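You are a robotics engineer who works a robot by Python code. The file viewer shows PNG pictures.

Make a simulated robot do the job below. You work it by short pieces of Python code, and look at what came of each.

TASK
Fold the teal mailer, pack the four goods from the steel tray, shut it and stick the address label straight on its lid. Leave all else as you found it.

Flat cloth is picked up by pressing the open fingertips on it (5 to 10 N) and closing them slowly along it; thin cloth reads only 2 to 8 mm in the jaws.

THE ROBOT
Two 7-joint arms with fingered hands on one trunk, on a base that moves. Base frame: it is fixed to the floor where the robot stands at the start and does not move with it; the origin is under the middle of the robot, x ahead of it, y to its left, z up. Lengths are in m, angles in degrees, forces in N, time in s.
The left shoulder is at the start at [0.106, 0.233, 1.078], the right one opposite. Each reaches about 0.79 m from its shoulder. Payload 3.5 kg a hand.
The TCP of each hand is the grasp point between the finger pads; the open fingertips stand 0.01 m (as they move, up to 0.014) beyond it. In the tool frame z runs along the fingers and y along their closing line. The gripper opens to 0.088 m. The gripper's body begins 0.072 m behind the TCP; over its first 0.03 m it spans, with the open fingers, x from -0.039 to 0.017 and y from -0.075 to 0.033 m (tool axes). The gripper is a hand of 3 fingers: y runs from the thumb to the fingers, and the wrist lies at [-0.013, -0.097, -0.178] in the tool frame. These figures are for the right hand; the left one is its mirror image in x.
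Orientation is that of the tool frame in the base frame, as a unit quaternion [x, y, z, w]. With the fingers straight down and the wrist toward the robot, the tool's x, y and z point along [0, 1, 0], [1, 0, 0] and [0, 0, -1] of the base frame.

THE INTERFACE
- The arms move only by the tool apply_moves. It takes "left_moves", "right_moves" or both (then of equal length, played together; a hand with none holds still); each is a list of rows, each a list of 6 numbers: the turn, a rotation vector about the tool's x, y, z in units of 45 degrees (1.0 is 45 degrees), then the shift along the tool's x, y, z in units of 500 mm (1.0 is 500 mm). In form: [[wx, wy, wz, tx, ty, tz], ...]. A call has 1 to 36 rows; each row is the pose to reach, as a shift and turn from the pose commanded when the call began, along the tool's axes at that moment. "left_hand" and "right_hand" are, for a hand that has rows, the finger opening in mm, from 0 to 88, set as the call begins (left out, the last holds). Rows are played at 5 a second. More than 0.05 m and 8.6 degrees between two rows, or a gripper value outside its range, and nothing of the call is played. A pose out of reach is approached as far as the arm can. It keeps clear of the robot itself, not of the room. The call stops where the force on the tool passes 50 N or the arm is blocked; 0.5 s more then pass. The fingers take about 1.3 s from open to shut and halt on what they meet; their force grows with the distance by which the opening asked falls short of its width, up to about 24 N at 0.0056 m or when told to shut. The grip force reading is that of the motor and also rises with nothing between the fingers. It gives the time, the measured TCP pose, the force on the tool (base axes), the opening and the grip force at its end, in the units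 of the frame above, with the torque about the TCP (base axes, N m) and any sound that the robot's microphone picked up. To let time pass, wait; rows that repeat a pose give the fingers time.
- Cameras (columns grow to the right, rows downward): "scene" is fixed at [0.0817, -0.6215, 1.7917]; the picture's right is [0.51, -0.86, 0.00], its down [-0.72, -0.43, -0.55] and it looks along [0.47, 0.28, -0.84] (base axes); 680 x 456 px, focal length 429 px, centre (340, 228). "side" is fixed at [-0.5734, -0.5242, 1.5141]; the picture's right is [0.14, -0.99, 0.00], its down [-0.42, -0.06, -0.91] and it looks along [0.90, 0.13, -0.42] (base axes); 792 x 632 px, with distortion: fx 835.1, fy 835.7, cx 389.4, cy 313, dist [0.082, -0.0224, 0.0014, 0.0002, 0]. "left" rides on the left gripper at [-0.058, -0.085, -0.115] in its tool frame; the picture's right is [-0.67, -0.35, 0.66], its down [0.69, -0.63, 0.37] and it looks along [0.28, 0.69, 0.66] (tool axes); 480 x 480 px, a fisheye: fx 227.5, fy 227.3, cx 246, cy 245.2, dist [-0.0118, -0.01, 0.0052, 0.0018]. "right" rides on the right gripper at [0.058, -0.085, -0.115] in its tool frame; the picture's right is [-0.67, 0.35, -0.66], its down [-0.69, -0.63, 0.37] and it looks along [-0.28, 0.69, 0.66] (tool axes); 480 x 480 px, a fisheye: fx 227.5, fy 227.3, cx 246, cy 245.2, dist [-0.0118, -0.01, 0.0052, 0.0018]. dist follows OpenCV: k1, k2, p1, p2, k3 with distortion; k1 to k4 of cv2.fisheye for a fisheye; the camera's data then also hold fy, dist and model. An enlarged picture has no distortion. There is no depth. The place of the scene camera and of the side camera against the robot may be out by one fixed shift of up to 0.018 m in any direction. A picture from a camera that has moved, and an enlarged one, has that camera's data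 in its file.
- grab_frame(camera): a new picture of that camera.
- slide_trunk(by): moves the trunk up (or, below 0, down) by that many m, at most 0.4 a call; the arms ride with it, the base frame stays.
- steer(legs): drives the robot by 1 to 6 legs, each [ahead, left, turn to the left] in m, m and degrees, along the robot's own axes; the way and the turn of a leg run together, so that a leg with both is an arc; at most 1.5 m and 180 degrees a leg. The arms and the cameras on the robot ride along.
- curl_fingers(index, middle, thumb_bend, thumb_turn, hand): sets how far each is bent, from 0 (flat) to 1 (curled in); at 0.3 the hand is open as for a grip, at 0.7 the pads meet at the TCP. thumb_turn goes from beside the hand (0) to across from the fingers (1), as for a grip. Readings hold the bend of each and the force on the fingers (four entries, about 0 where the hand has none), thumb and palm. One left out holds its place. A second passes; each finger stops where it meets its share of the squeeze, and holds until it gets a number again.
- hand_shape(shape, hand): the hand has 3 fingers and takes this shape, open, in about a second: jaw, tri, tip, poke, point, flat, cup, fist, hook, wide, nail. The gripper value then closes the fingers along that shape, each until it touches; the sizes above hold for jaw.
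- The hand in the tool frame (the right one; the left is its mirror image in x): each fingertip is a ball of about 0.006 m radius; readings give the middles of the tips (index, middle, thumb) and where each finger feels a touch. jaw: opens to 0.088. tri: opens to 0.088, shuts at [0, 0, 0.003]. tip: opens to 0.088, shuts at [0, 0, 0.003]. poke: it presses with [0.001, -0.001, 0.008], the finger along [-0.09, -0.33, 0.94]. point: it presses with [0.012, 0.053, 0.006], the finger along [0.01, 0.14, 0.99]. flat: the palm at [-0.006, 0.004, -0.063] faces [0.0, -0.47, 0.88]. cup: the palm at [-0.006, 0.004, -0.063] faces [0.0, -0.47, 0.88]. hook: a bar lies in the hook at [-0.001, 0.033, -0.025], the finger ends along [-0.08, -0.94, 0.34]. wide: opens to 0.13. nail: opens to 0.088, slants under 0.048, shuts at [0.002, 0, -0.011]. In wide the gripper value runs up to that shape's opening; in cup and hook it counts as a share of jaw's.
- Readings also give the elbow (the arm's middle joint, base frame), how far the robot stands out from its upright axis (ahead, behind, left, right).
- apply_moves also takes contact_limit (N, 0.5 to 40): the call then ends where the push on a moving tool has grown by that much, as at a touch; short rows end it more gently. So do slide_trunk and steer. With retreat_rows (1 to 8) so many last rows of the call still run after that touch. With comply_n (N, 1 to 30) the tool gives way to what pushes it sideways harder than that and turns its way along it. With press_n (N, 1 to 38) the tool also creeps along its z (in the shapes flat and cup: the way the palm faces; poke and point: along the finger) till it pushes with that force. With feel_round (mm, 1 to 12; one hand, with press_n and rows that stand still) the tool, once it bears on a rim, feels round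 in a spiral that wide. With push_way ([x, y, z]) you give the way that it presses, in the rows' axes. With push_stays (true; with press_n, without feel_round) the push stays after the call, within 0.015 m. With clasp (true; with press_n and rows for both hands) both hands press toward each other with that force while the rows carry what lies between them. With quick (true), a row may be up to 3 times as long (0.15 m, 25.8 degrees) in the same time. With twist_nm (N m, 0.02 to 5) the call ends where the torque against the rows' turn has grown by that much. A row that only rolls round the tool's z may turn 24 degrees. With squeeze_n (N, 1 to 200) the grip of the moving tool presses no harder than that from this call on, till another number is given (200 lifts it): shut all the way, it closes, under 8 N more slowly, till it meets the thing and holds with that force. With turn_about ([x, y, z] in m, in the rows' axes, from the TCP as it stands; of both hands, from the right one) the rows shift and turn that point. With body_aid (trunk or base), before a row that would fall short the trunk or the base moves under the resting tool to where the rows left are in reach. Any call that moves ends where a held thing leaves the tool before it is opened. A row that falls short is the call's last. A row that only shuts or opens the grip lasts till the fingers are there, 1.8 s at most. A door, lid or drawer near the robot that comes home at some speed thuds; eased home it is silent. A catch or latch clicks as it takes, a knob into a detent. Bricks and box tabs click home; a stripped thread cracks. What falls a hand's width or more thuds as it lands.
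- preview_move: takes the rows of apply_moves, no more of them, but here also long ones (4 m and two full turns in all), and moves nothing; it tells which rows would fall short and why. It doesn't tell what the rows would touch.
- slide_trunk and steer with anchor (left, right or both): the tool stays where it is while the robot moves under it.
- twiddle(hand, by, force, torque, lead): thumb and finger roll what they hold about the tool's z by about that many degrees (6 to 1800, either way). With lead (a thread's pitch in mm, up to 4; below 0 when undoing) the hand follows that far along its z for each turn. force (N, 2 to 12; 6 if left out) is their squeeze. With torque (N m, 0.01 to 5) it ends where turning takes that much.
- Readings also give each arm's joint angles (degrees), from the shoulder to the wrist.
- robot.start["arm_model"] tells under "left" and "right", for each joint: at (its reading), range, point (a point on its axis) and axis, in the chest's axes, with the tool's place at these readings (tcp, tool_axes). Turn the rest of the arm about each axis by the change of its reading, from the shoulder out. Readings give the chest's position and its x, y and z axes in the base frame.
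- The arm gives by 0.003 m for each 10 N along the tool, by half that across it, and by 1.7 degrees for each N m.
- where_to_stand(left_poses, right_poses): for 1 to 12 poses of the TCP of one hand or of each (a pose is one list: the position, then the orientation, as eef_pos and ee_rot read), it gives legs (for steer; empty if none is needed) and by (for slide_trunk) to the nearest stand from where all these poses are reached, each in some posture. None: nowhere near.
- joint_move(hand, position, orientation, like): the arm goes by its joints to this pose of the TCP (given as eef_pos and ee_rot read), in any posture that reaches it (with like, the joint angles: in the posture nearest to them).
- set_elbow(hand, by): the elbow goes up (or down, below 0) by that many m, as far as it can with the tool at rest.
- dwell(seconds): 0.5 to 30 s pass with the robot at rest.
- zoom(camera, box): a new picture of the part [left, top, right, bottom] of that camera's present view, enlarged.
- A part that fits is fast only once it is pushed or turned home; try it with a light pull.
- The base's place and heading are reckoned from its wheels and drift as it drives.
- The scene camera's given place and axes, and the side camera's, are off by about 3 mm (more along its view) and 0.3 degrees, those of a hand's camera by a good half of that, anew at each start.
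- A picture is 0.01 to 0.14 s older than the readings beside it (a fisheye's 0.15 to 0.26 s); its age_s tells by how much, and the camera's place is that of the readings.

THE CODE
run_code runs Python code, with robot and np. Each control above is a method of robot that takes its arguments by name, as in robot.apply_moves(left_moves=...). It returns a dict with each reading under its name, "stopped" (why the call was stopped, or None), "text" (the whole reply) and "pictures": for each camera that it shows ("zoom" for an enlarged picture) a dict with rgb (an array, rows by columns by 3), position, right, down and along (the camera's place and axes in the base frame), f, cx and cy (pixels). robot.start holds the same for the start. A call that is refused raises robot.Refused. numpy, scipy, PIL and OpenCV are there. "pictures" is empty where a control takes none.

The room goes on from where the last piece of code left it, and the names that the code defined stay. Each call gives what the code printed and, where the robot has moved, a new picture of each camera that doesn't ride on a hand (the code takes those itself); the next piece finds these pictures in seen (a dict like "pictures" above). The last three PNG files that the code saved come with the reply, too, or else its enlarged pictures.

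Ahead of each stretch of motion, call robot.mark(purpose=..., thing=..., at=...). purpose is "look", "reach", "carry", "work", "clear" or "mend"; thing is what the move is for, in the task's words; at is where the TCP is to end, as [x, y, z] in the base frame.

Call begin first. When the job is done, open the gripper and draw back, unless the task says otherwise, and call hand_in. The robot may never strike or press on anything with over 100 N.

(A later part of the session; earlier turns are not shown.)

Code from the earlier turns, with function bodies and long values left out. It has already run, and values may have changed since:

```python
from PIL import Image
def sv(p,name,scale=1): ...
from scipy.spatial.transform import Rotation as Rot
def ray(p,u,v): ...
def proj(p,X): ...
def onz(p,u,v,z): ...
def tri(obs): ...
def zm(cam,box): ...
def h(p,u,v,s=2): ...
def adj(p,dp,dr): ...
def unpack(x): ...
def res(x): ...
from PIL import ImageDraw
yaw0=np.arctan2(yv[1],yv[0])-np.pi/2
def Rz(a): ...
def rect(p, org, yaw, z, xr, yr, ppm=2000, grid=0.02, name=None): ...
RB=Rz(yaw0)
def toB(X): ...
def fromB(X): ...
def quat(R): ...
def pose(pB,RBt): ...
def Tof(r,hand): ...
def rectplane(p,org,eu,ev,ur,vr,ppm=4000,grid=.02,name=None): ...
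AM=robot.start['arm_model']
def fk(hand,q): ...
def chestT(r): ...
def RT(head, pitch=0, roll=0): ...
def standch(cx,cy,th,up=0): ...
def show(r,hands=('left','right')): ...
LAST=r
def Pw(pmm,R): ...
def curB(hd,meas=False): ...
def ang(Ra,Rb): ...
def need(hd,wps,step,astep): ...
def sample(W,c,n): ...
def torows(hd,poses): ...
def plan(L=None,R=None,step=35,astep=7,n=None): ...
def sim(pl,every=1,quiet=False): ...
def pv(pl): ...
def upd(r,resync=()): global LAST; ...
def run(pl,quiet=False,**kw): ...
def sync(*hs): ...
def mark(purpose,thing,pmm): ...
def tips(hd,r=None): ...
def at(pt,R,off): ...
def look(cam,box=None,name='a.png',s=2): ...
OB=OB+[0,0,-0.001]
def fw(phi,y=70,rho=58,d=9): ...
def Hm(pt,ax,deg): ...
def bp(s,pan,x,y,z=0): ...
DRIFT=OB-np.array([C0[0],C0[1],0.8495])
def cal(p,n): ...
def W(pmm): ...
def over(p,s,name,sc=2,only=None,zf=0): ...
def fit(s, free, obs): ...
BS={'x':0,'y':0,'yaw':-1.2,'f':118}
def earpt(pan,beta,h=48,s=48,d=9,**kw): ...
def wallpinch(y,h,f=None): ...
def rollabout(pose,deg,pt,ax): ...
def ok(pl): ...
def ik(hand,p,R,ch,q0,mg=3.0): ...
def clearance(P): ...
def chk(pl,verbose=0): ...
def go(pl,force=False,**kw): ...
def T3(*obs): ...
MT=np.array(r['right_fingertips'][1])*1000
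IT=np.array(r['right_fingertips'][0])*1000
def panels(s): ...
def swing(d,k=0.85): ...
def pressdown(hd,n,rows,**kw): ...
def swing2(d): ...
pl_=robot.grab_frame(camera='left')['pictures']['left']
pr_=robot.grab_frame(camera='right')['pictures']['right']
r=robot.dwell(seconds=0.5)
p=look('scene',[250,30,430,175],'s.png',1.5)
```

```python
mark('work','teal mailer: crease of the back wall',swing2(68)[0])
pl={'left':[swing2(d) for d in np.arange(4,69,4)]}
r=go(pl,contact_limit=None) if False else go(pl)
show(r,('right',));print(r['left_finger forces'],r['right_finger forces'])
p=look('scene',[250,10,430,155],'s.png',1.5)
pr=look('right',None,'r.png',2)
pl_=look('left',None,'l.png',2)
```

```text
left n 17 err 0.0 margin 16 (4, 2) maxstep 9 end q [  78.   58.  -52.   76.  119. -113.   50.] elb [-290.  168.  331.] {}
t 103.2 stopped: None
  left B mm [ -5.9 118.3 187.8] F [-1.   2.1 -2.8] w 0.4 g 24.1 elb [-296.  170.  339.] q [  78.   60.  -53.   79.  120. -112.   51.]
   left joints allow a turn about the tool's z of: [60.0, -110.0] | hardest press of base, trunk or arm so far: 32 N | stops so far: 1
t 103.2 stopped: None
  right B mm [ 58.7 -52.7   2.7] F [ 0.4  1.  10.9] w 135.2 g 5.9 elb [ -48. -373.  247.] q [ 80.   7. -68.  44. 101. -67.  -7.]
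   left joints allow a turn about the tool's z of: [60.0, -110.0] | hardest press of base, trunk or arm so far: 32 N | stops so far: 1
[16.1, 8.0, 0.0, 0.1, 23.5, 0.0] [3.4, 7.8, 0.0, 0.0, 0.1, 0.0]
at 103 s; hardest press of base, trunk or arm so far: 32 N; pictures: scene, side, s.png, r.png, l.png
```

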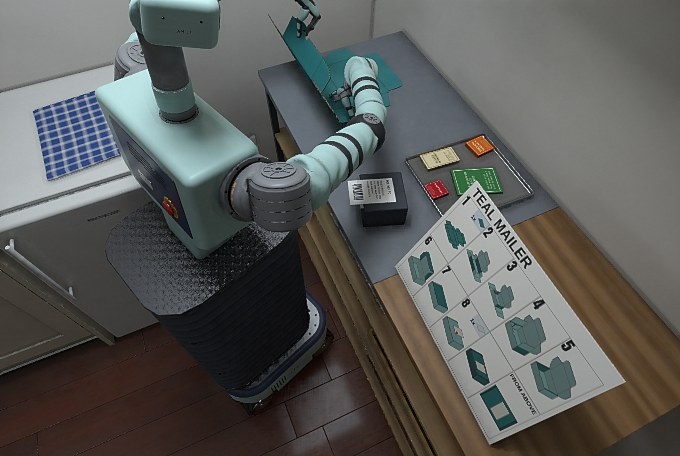

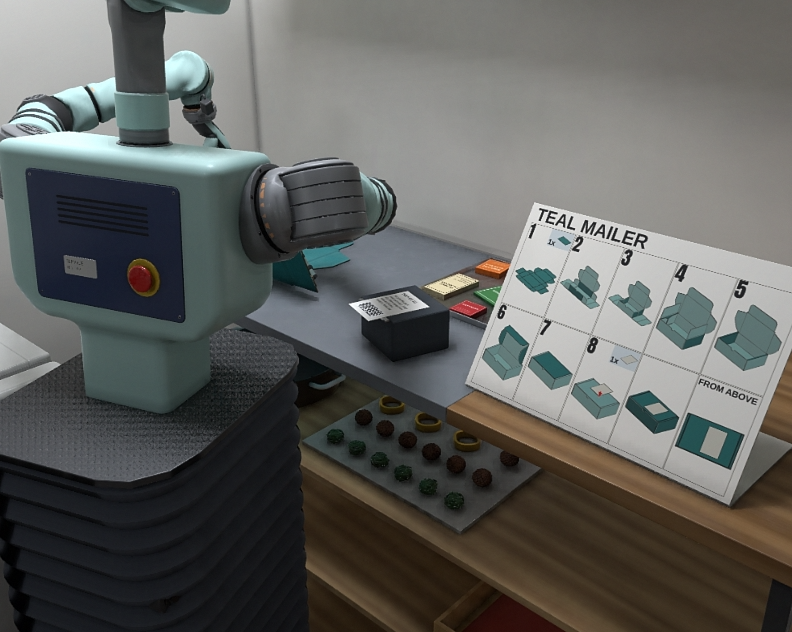

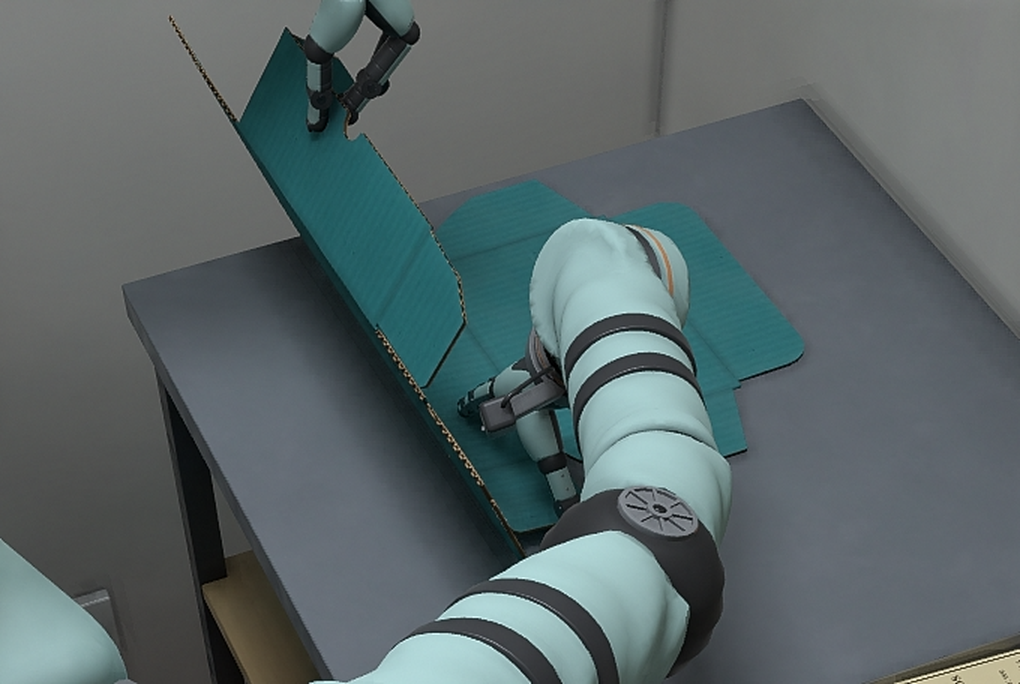

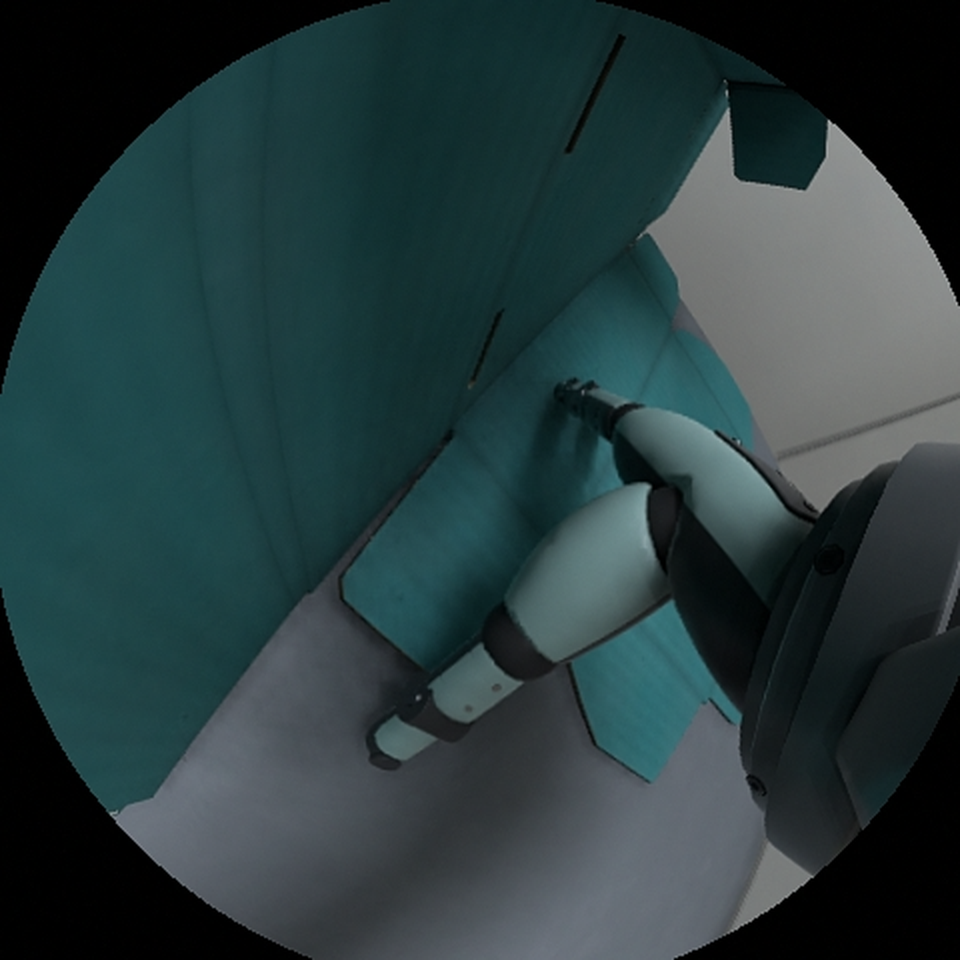

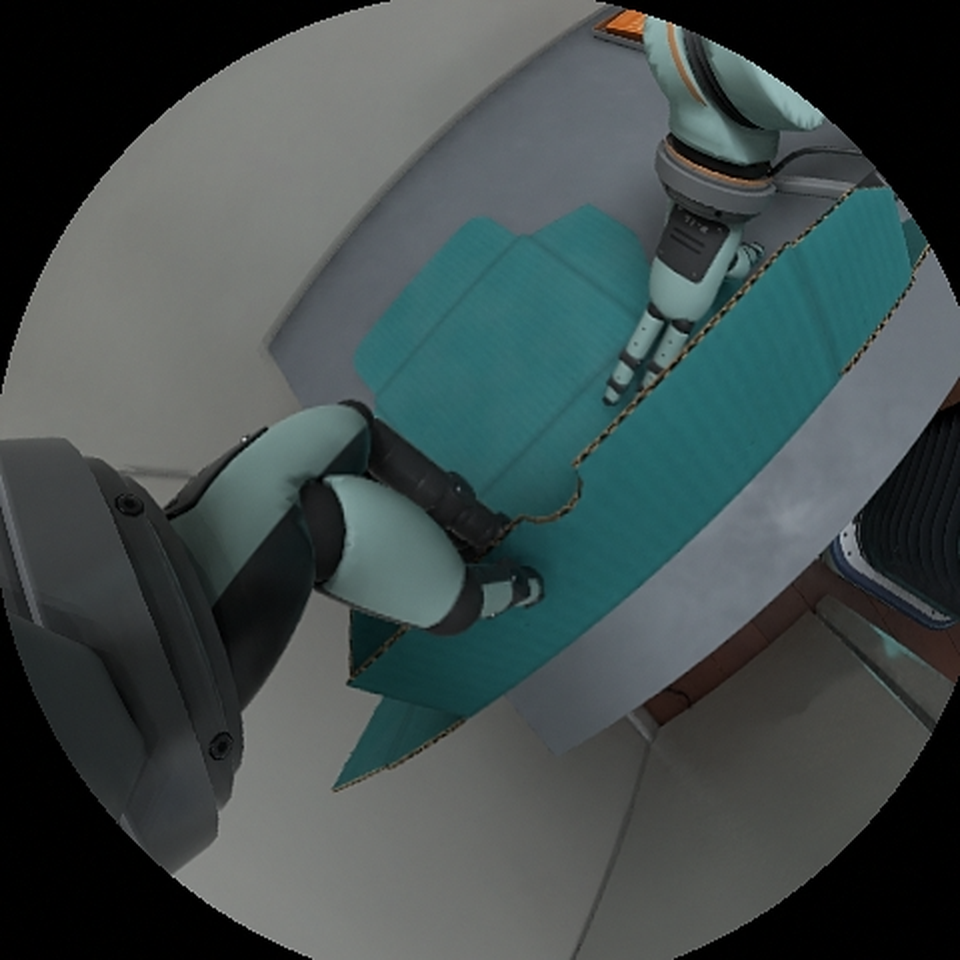

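```python
ch=chestT(LAST)
print(np.array(AM['left']['range']).T,np.array(AM['right']['range']).T)
def tryik(hd,pose,q0,lab=''):
    q,e,er,pt=ik(hd,*Pw(*pose),ch,np.array(q0,float))
    Bp=np.array([toB(x) for x in pt])*1000
    cl=clearance(np.concatenate([np.linspace(Bp[1],Bp[3],6),np.linspace(Bp[3],Bp[5],8)]))
    print(lab,'err %.0f %.0f'%(e,er),q.round(),'elb',Bp[3].round(),'wr',Bp[5].round(),'d %.0f'%np.linalg.norm(Bp[5]-Bp[1]),{k:int(v) for k,v in cl.items() if v<130})
    return q
CV=np.array([0,61.6,-23.5])
qL=[30,70,-30,100,60,-60,50]
for by in (90,60,30,0):
    for hdg in (-55,-70,-85):
        for pit in (5,15):
            tryik('left',at((-44,by+113,54),RT(hdg,pit),CV),qL,'V %d %d %d'%(by,hdg,pit))
p=look('scene',[330,150,450,240],'s.png',1.5)
rect(p,OB,yaw0,OB[2]+0.075 if len(OB)>2 else 0.925,(-0.16,0.14),(-0.54,-0.26),2500,0.02,'rd.png')
```

```text
[[ -66.  -23. -147.    2. -164. -164. -172.]
 [ 170.  147.  147.  144.  164.  164.  172.]] [[ -66.  -23. -147.    2. -164. -164. -172.]
 [ 170.  147.  147.  144.  164.  164.  172.]]
V 90 -55 5 err 0 0 [ 48.  60. -33.  48. 142. -98. -60.] elb [-366.  189.  234.] wr [-132.  351.  194.] d 560 {}
V 90 -55 15 err 0 0 [  48.   55.  -29.   37.  150. -104.  -66.] elb [-352.  179.  220.] wr [-144.  368.  162.] d 575 {}
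V 90 -70 5 err 3 1 [  68.   48.  -57.   11.  161. -118.  -78.] elb [-270.  146.  263.] wr [-95. 364. 196.] d 590 {}
V 90 -70 15 err 13 4 [  64.   48.  -45.   11.  161. -121.  -78.] elb [-280.  149.  249.] wr [-114.  370.  171.] d 590 {}
V 90 -85 5 err 20 6 [  71.   46.  -61.   11.  161. -122.  -86.] elb [-258.  138.  268.] wr [-72. 348. 206.] d 590 {}
V 90 -85 15 err 31 9 [  67.   46.  -46.   11.  158. -127.  -83.] elb [-266.  141.  257.] wr [-88. 355. 184.] d 590 {}
V 60 -55 5 err 0 0 [ 43.  62. -31.  60. 139. -92. -55.] elb [-387.  193.  227.] wr [-132.  321.  194.] d 537 {}
V 60 -55 15 err 0 0 [ 41.  57. -25.  52. 145. -97. -61.] elb [-382.  183.  206.] wr [-144.  338.  162.] d 552 {}
V 60 -70 5 err 0 0 [  57.   54.  -39.   37.  147. -112.  -67.] elb [-320.  172.  241.] wr [-91. 338. 194.] d 575 {}
V 60 -70 15 err 2 0 [  64.   46.  -43.   11.  161. -123.  -75.] elb [-273.  142.  245.] wr [-100.  357.  163.] d 590 {}
V 60 -85 5 err 9 3 [  71.   44.  -59.   11.  161. -125.  -82.] elb [-251.  130.  265.] wr [-58. 333. 199.] d 590 {}
V 60 -85 15 err 20 6 [  67.   44.  -47.   11.  161. -129.  -80.] elb [-260.  134.  253.] wr [-75. 340. 177.] d 590 {}
V 30 -55 5 err 0 0 [ 43.  66. -38.  70. 140. -83. -55.] elb [-401.  200.  239.] wr [-132.  291.  194.] d 515 {}
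V 30 -55 15 err 0 0 [ 37.  58. -24.  63. 142. -90. -58.] elb [-401.  184.  199.] wr [-144.  308.  162.] d 530 {}
V 30 -70 5 err 0 0 [  51.   57.  -37.   52.  144. -105.  -61.] elb [-345.  180.  231.] wr [-91. 308. 194.] d 554 {}
V 30 -70 15 err 0 0 [  50.   49.  -25.   40.  147. -116.  -63.] elb [-328.  162.  209.] wr [-98. 329. 162.] d 572 {}
V 30 -85 5 err 0 0 [  66.   45.  -43.   23.  150. -126.  -73.] elb [-266.  139.  252.] wr [-46. 315. 194.] d 587 {}
V 30 -85 15 err 10 3 [  67.   42.  -45.   11.  161. -131.  -77.] elb [-253.  126.  249.] wr [-61. 325. 169.] d 590 {}
V 0 -55 5 err 0 0 [ 40.  66. -36.  77. 136. -79. -50.] elb [-410.  200.  234.] wr [-132.  261.  194.] d 494 {}
V 0 -55 15 err 0 0 [ 34.  59. -25.  72. 140. -84. -56.] elb [-414.  186.  196.] wr [-144.  278.  162.] d 509 {}
V 0 -70 5 err 0 0 [ 50.  60. -42.  62. 145. -96. -60.] elb [-360.  188.  236.] wr [-91. 278. 194.] d 533 {}
V 0 -70 15 err 0 0 [  48.   56.  -37.   53.  153. -102.  -65.] elb [-353.  177.  216.] wr [-98. 299. 162.] d 551 {}
V 0 -85 5 err 0 0 [  62.   52.  -52.   43.  154. -113.  -71.] elb [-301.  164.  249.] wr [-46. 285. 194.] d 567 {}
V 0 -85 15 err 0 0 [  63.   40.  -27.   19.  148. -135.  -68.] elb [-260.  126.  234.] wr [-48. 306. 162.] d 589 {}
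at 103 s; hardest press of base, trunk or arm so far: 32 N; pictures: s.png, rd.png
```

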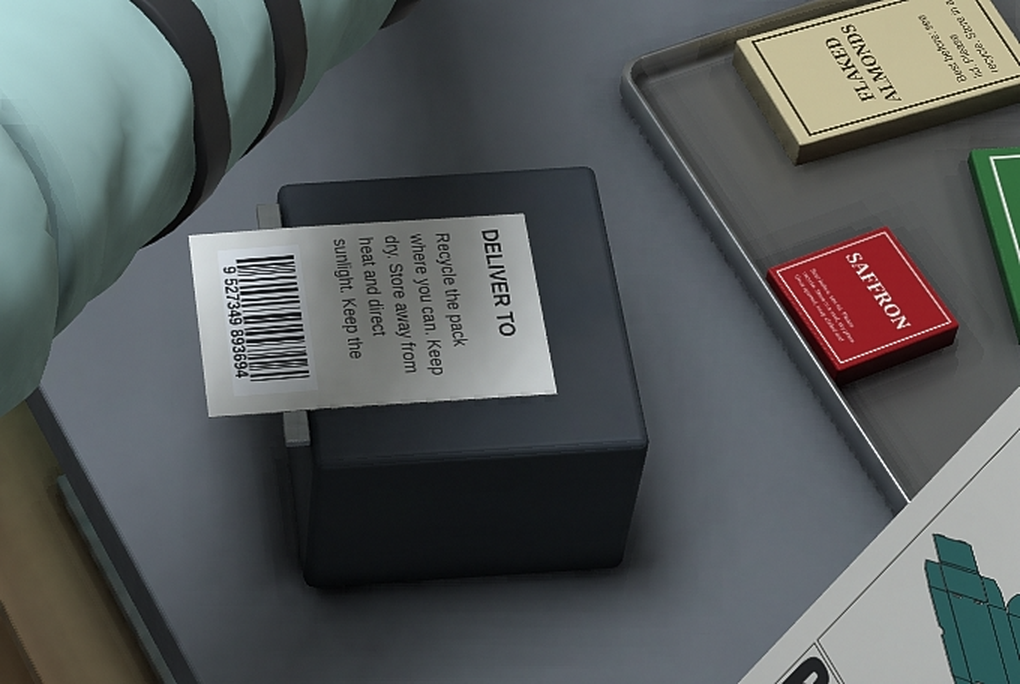

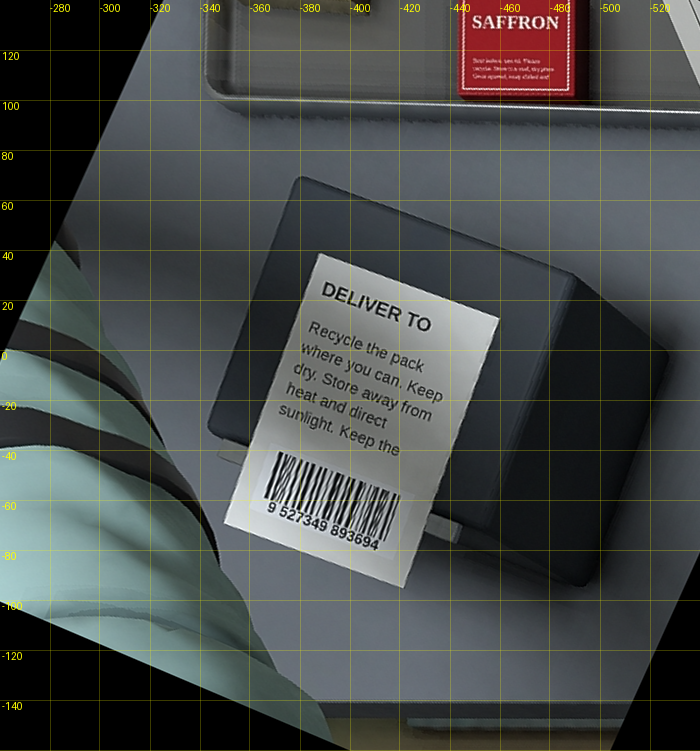

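```python
mark('work','teal mailer: lower the base again',swing2(28)[0])
pl={'left':[swing2(d) for d in np.arange(63,27,-5)]}
r=go(pl)
show(r,('right',));print(r['left_finger forces'],r['right_finger forces'],r['left_ft_torque'])
p=look('scene',[250,10,430,155],'s.png',1.5)
t=dict(BS);t.update(f=60,b=28,pitch=28)
c=np.array([24.2,91.1,1.5])+Rot.from_euler('y',28,degrees=True).apply([-74,0,1.5]);t.update(x=c[0],z=c[2]-3)
over(p,t,'s.png',1.5)
pr=look('right',None,'r.png',2);over(pr,t,'r.png',2)
```

```text
left n 8 err 0.0 margin 21 (4, 7) maxstep 9 end q [ 33.  90. -32. 123.  83. -56.  47.] elb [-488.  218.  328.] {}
t 105.4 stopped: None
  left B mm [-109.5  117.2  126.6] F [-0.9 -2.3 -0.7] w 0.4 g 24.0 elb [-489.  214.  330.] q [ 32.  90. -30. 124.  83. -57.  47.]
   left joints allow a turn about the tool's z of: [110.0, -80.0] | hardest press of base, trunk or arm so far: 32 N | stops so far: 1
t 105.4 stopped: None
  right B mm [ 57.2 -52.    2.3] F [ 0.5  3.4 10.5] w 134.4 g 5.0 elb [ -48. -373.  245.] q [ 80.   7. -68.  44. 101. -66.  -7.]
   left joints allow a turn about the tool's z of: [110.0, -80.0] | hardest press of base, trunk or arm so far: 32 N | stops so far: 1
[15.7, 7.8, 0.0, 0.0, 24.0, 0.0] [0.1, 10.8, 0.1, 0.1, 0.0, 0.0] [0.01, 0.0, -0.03]
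at 105 s; hardest press of base, trunk or arm so far: 32 N; pictures: scene, side, s.png, r.png
```

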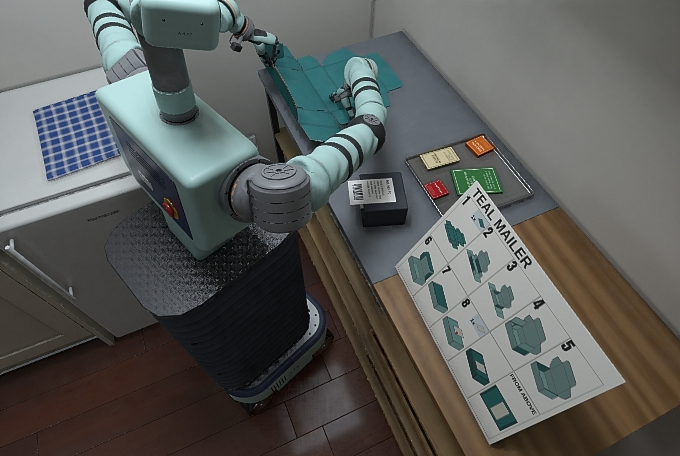

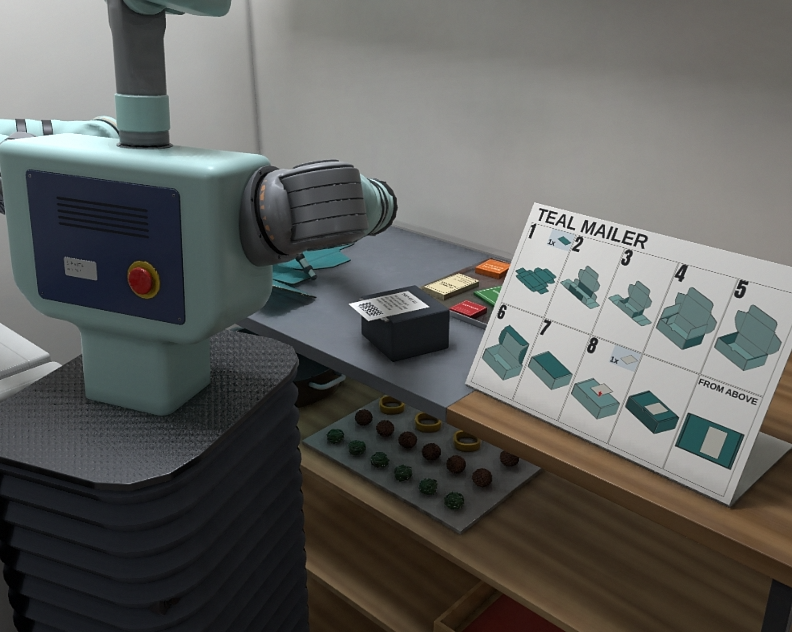

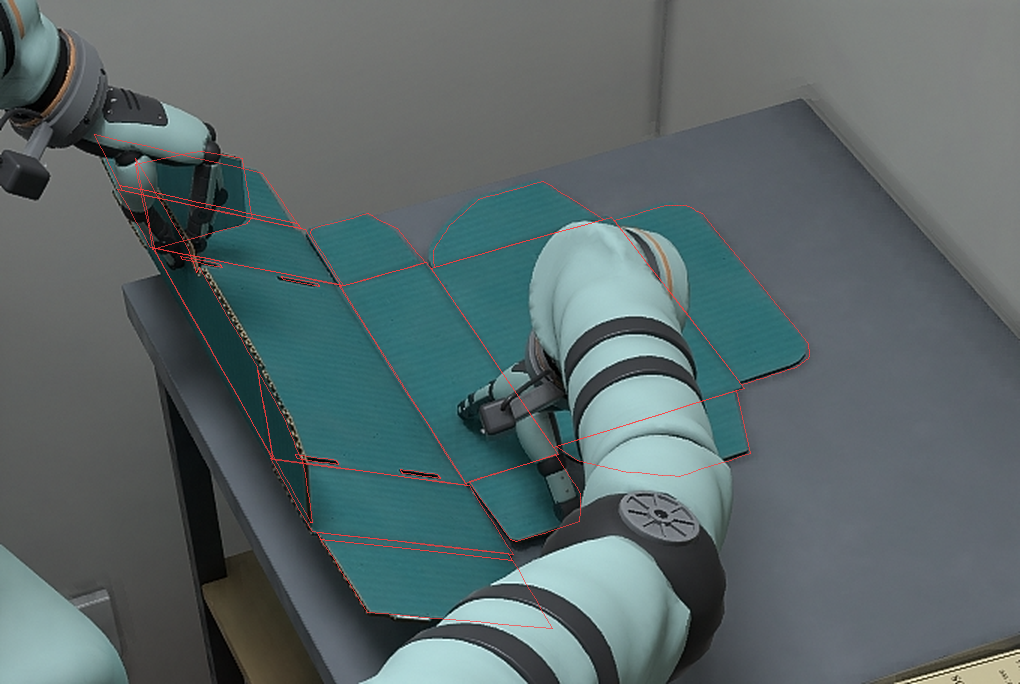

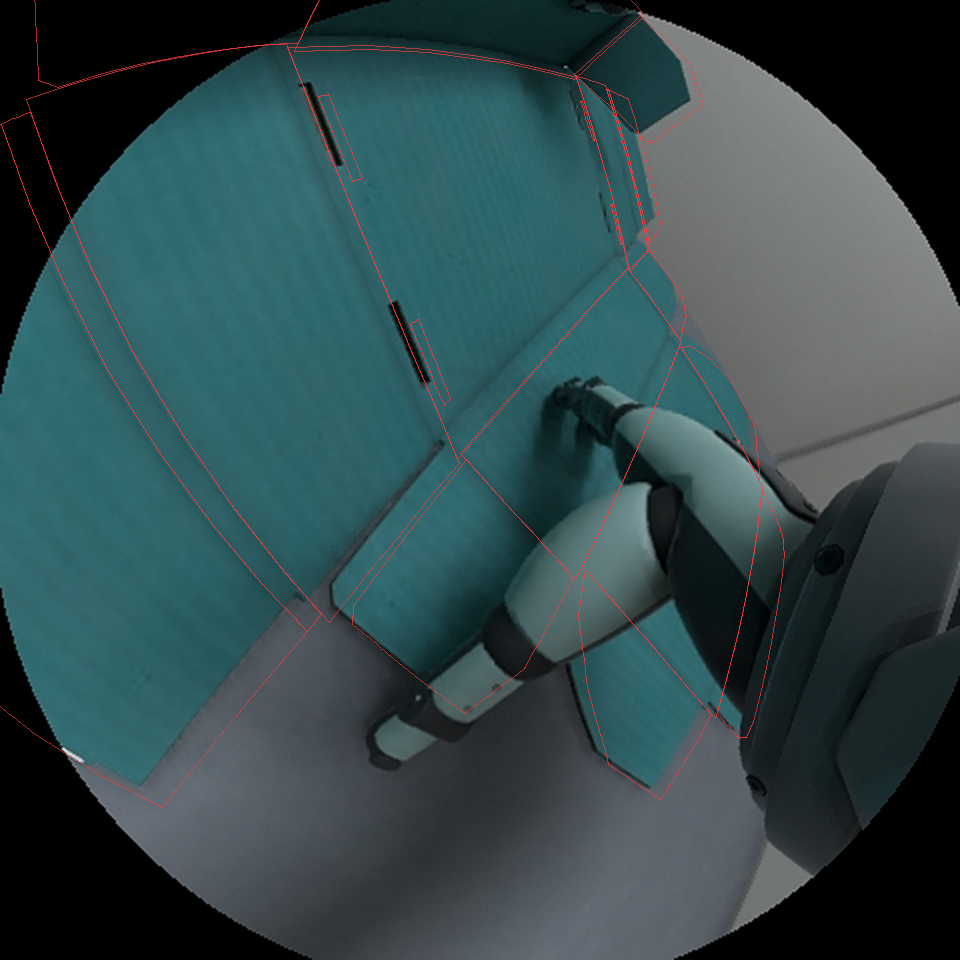

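```python
def dots(p,name,sc,pts,col=(255,255,0)):
    im=Image.open(name).convert('RGB');d=ImageDraw.Draw(im)
    for u,v in (proj(p,W(np.array(pts,float)))+.5)*sc-.5: d.ellipse([u-3,v-3,u+3,v+3],outline=col)
    im.save(name)
p=look('scene',[285,45,375,135],'s.png',2)
over(p,t,'s.png',2);dots(p,'s.png',2,np.concatenate([tips('left'),tips('right')]))
pl_=look('left',None,'l.png',2);over(pl_,t,'l.png',2);dots(pl_,'l.png',2,np.concatenate([tips('left'),tips('right')]))
over(pr,t,'r.png',2);dots(pr,'r.png',2,np.concatenate([tips('left'),tips('right')]))
print(tips('right').round(1),DRIFT,OB)
```

```text
[[  43.8   33.7   10.8]
 [  62.1   43.6    7.2]
 [  57.2 -116.4   19.7]] [-0.0031 -0.0045  0.001 ] [ 0.9508 -0.0353  0.8505]
at 105 s; hardest press of base, trunk or arm so far: 32 N; pictures: s.png, l.png, r.png
```

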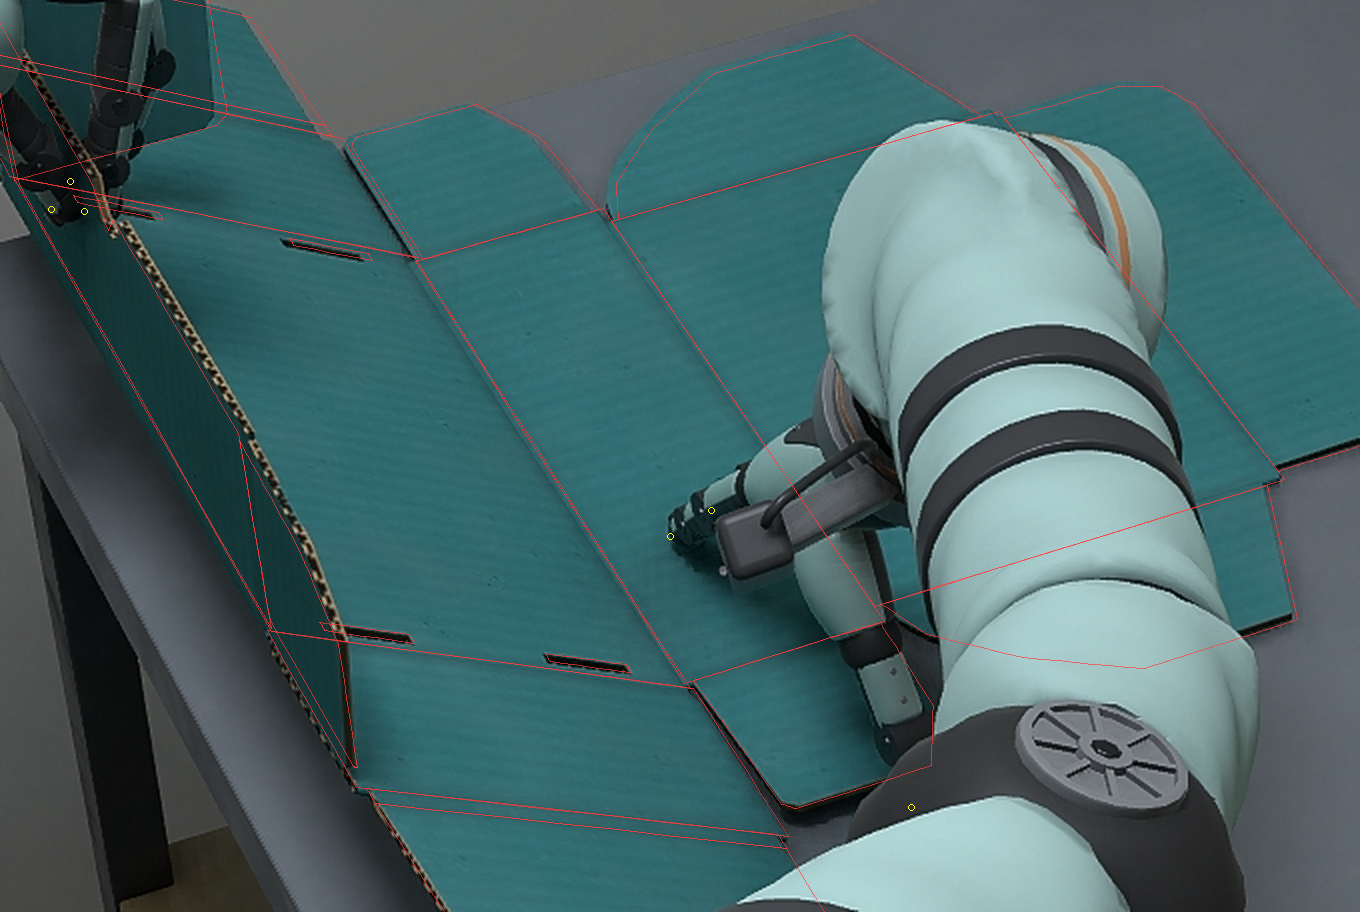

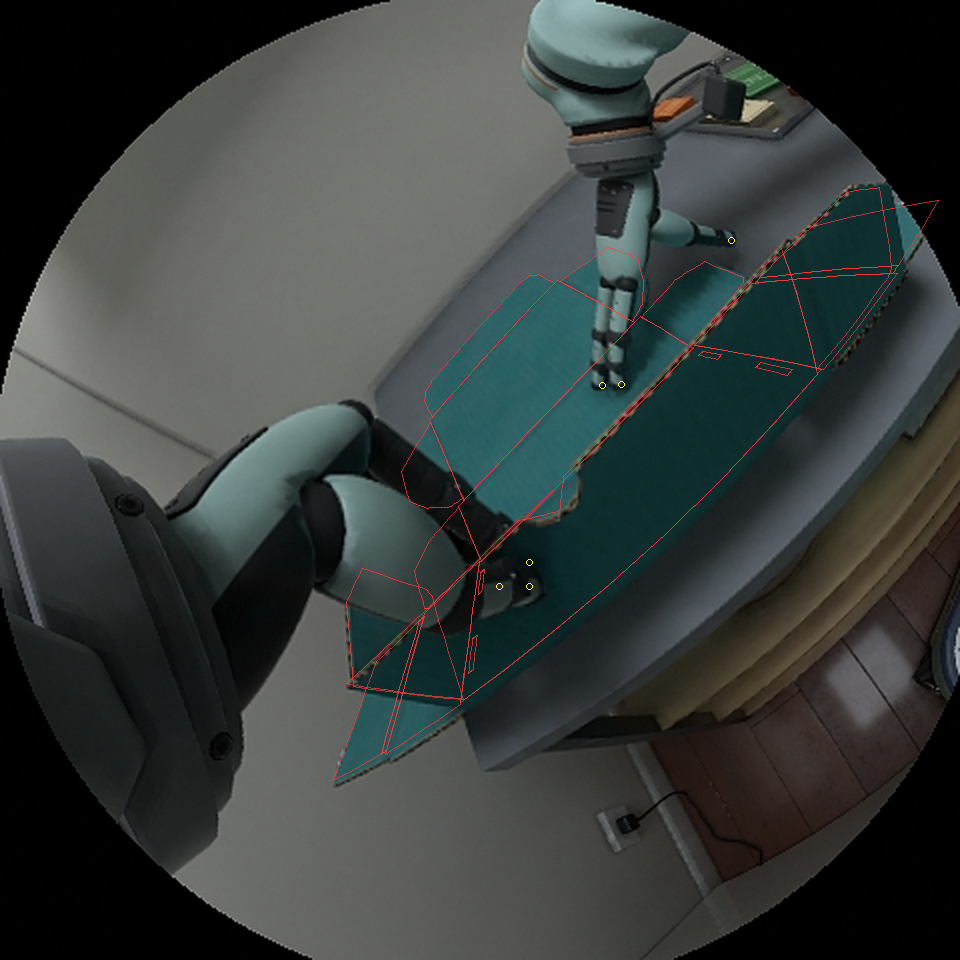

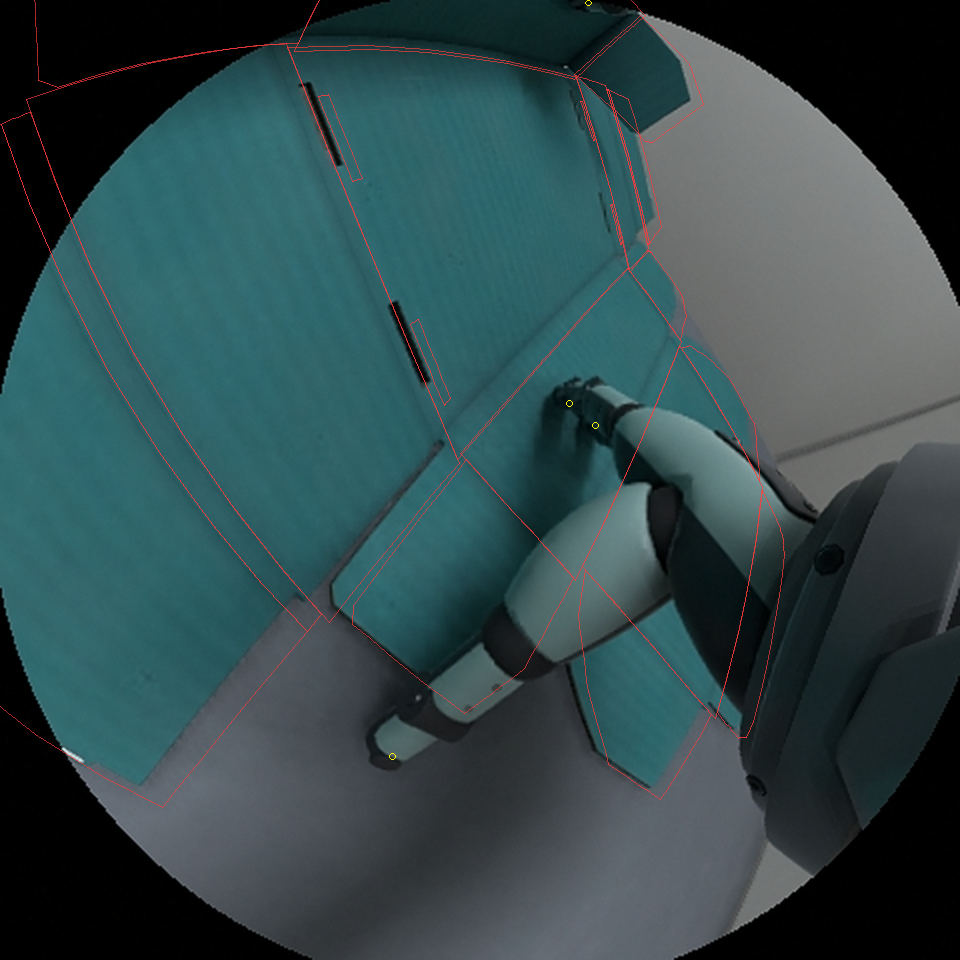

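```python
DRIFT=DRIFT+RB@np.array([-0.003,0.001,0])
def pairpose(t,pan,x,y,R,d=9,offs=None,side=-1):
    offs=np.array(offs if offs is not None else [MT,IT],float)
    T=panels(t)[pan][0];n=side*T[:3,2];P=(T@np.array([x,y,0,1.]))[:3]
    m=offs.mean(0);lo=min((R@(o-m))@n for o in offs)
    return at(P+n*(d-lo),R,m)
def lpinch(t,lift=0):
    # left pinch on the front wall for the box state t
    p=bp(t,'f',-74.5-55,26.3,-1.5);return p+[0,0,lift],RT(t['yaw'],90-t['f']-t.get('pitch',0))
def tilted(t,deg):
    u=dict(t);c=np.array([t['x'],t['y'],0])+Rz(np.radians(t['yaw']))@(np.array([74,0,1.5])+Rot.from_euler('y',deg,degrees=True).apply([-74,0,1.5]))
    u.update(x=c[0],y=c[1],z=c[2]-3,pitch=deg);return u
BS.update(x=-36,y=80,yaw=0,f=85,b=25)
Lw=[]
for k in np.linspace(0,1,9)[1:]:
    u=dict(BS);kk=max(0,(k-.25)/.75);u.update(x=-52.8+kk*16.8,y=92-12*kk,f=60+25*k);Lw.append(lpinch(tilted(u,28*(1-k))))
Rf=RT(90,-25);PM=(MT+IT)/2
def earF(beta):
    u=dict(BS);u['efR']=beta;return pairpose(u,'efR',-74.5-48,-(113+48),Rf)
p0,R0=curB('right')
Rw=[(p0+[0,0,20],R0),(p0+[-5,-10,50],R0),at((-25,-75,115),Rf,PM),at((-125,-88,105),Rf,PM),(earF(-18)[0]+[0,0,25],Rf),earF(-18)]
pl=plan(R=Rw,step=32);n=len(pl['right']);print(n)
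pl['left']=([curB('left')]+Lw+[Lw[-1]]*n)[:n]
for i in range(n): print(i,(pl['right'][i][0]+pl['right'][i][1]@PM).round(),pl['left'][i][0].round())
print(chk(pl),ok(pl))
```

```text
12
0 [52. 31. 37.] [-109.  119.  126.]
1 [44. 18. 61.] [-116.  118.  118.]
2 [29. -2. 73.] [-120.  118.  110.]
3 [ 14. -22.  85.] [-121.  116.  101.]
4 [ -2. -43.  97.] [-121.  114.   92.]
5 [-17. -64. 109.] [-120.  112.   83.]
6 [-39. -77. 114.] [-119.  110.   74.]
7 [-69. -81. 111.] [-117.  108.   65.]
8 [-100.  -85.  108.] [-115.  106.   56.]
9 [-127.  -86.  101.] [-115.  106.   56.]
10 [-142.  -76.   76.] [-115.  106.   56.]
11 [-144.  -74.   47.] [-115.  106.   56.]
right n 12 err 0.0 margin 34 (2, 0) maxstep 9 end q [ 92.  24. -84. 106. 102. -82.  57.] elb [ -10. -425.  322.] {}
left n 12 err 0.0 margin 19 (4, 4) maxstep 3 end q [ 24.  82. -32. 123.  65. -52.  50.] elb [-494.  213.  275.] {}
True True
at 105 s; hardest press of base, trunk or arm so far: 32 N; pictures: scene, side
```

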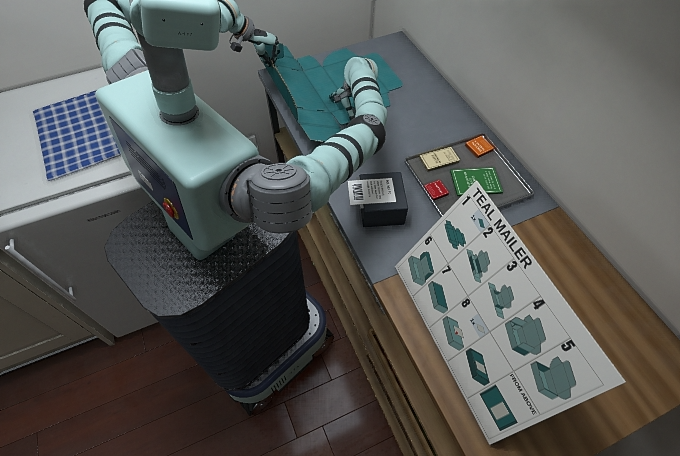

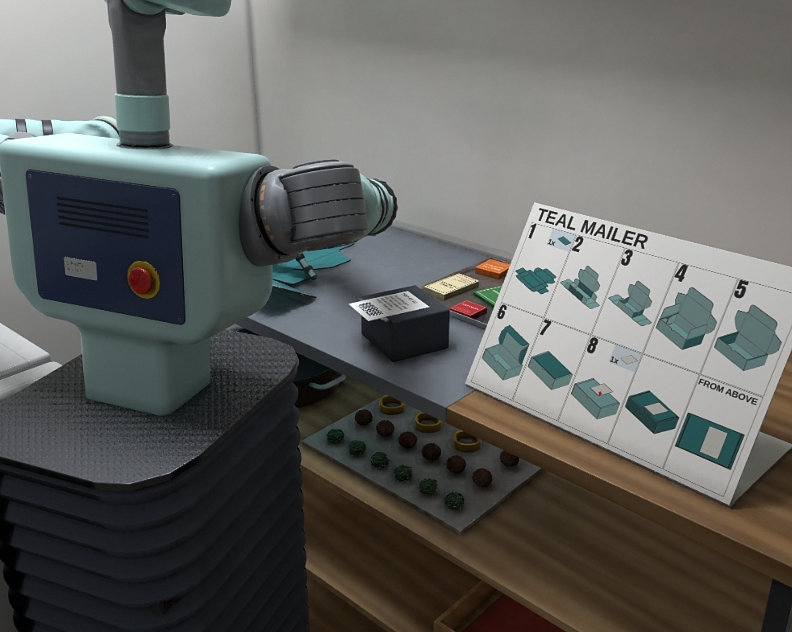

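```python
mark('reach','teal mailer: front right ear',earF(-18)[0])
r=run(pl)
r=pressdown('left',10,[curB('left')]*3)
print(r['left_finger forces'])
p=look('scene',[260,30,410,150],'s.png',2);over(p,BS,'s.png',2)
pr=look('right',None,'r.png',2);over(pr,BS,'r.png',2)
pl_=look('left',None,'l.png',2);over(pl_,BS,'l.png',2)
```

```text
! right off by 6.3 mm 1.8 deg
t 108.4 stopped: None
  right B mm [-145.2 -157.1   60. ] F [ 0.3  0.6 -0.3] w 132.3 g 0.0 elb [ -10. -419.  322.] q [ 93.  22. -84. 105. 103. -84.  58.]
  left B mm [-114.8  106.    57.2] F [ 0.  -0.2  0.3] w 0.4 g 23.9 elb [-496.  212.  281.] q [ 23.  83. -32. 125.  65. -51.  51.]
   left joints allow a turn about the tool's z of: [270.0, -80.0] | right joints allow a turn about the tool's z of: [70.0, -90.0] | hardest press of base, trunk or arm so far: 32 N | stops so far: 1
t 109.2 stopped: None
  left B mm [-117.7  106.3   53.9] F [-2.  -0.3 11.2] w 0.4 g 24.3 elb [-496.  209.  282.] q [ 23.  83. -32. 124.  64. -51.  51.]
   left joints allow a turn about the tool's z of: [270.0, -80.0] | hardest press of base, trunk or arm so far: 32 N | stops so far: 1
[17.9, 9.0, 0.0, 0.1, 27.3, 0.1]
at 109 s; hardest press of base, trunk or arm so far: 32 N; pictures: scene, side, s.png, r.png, l.png
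```

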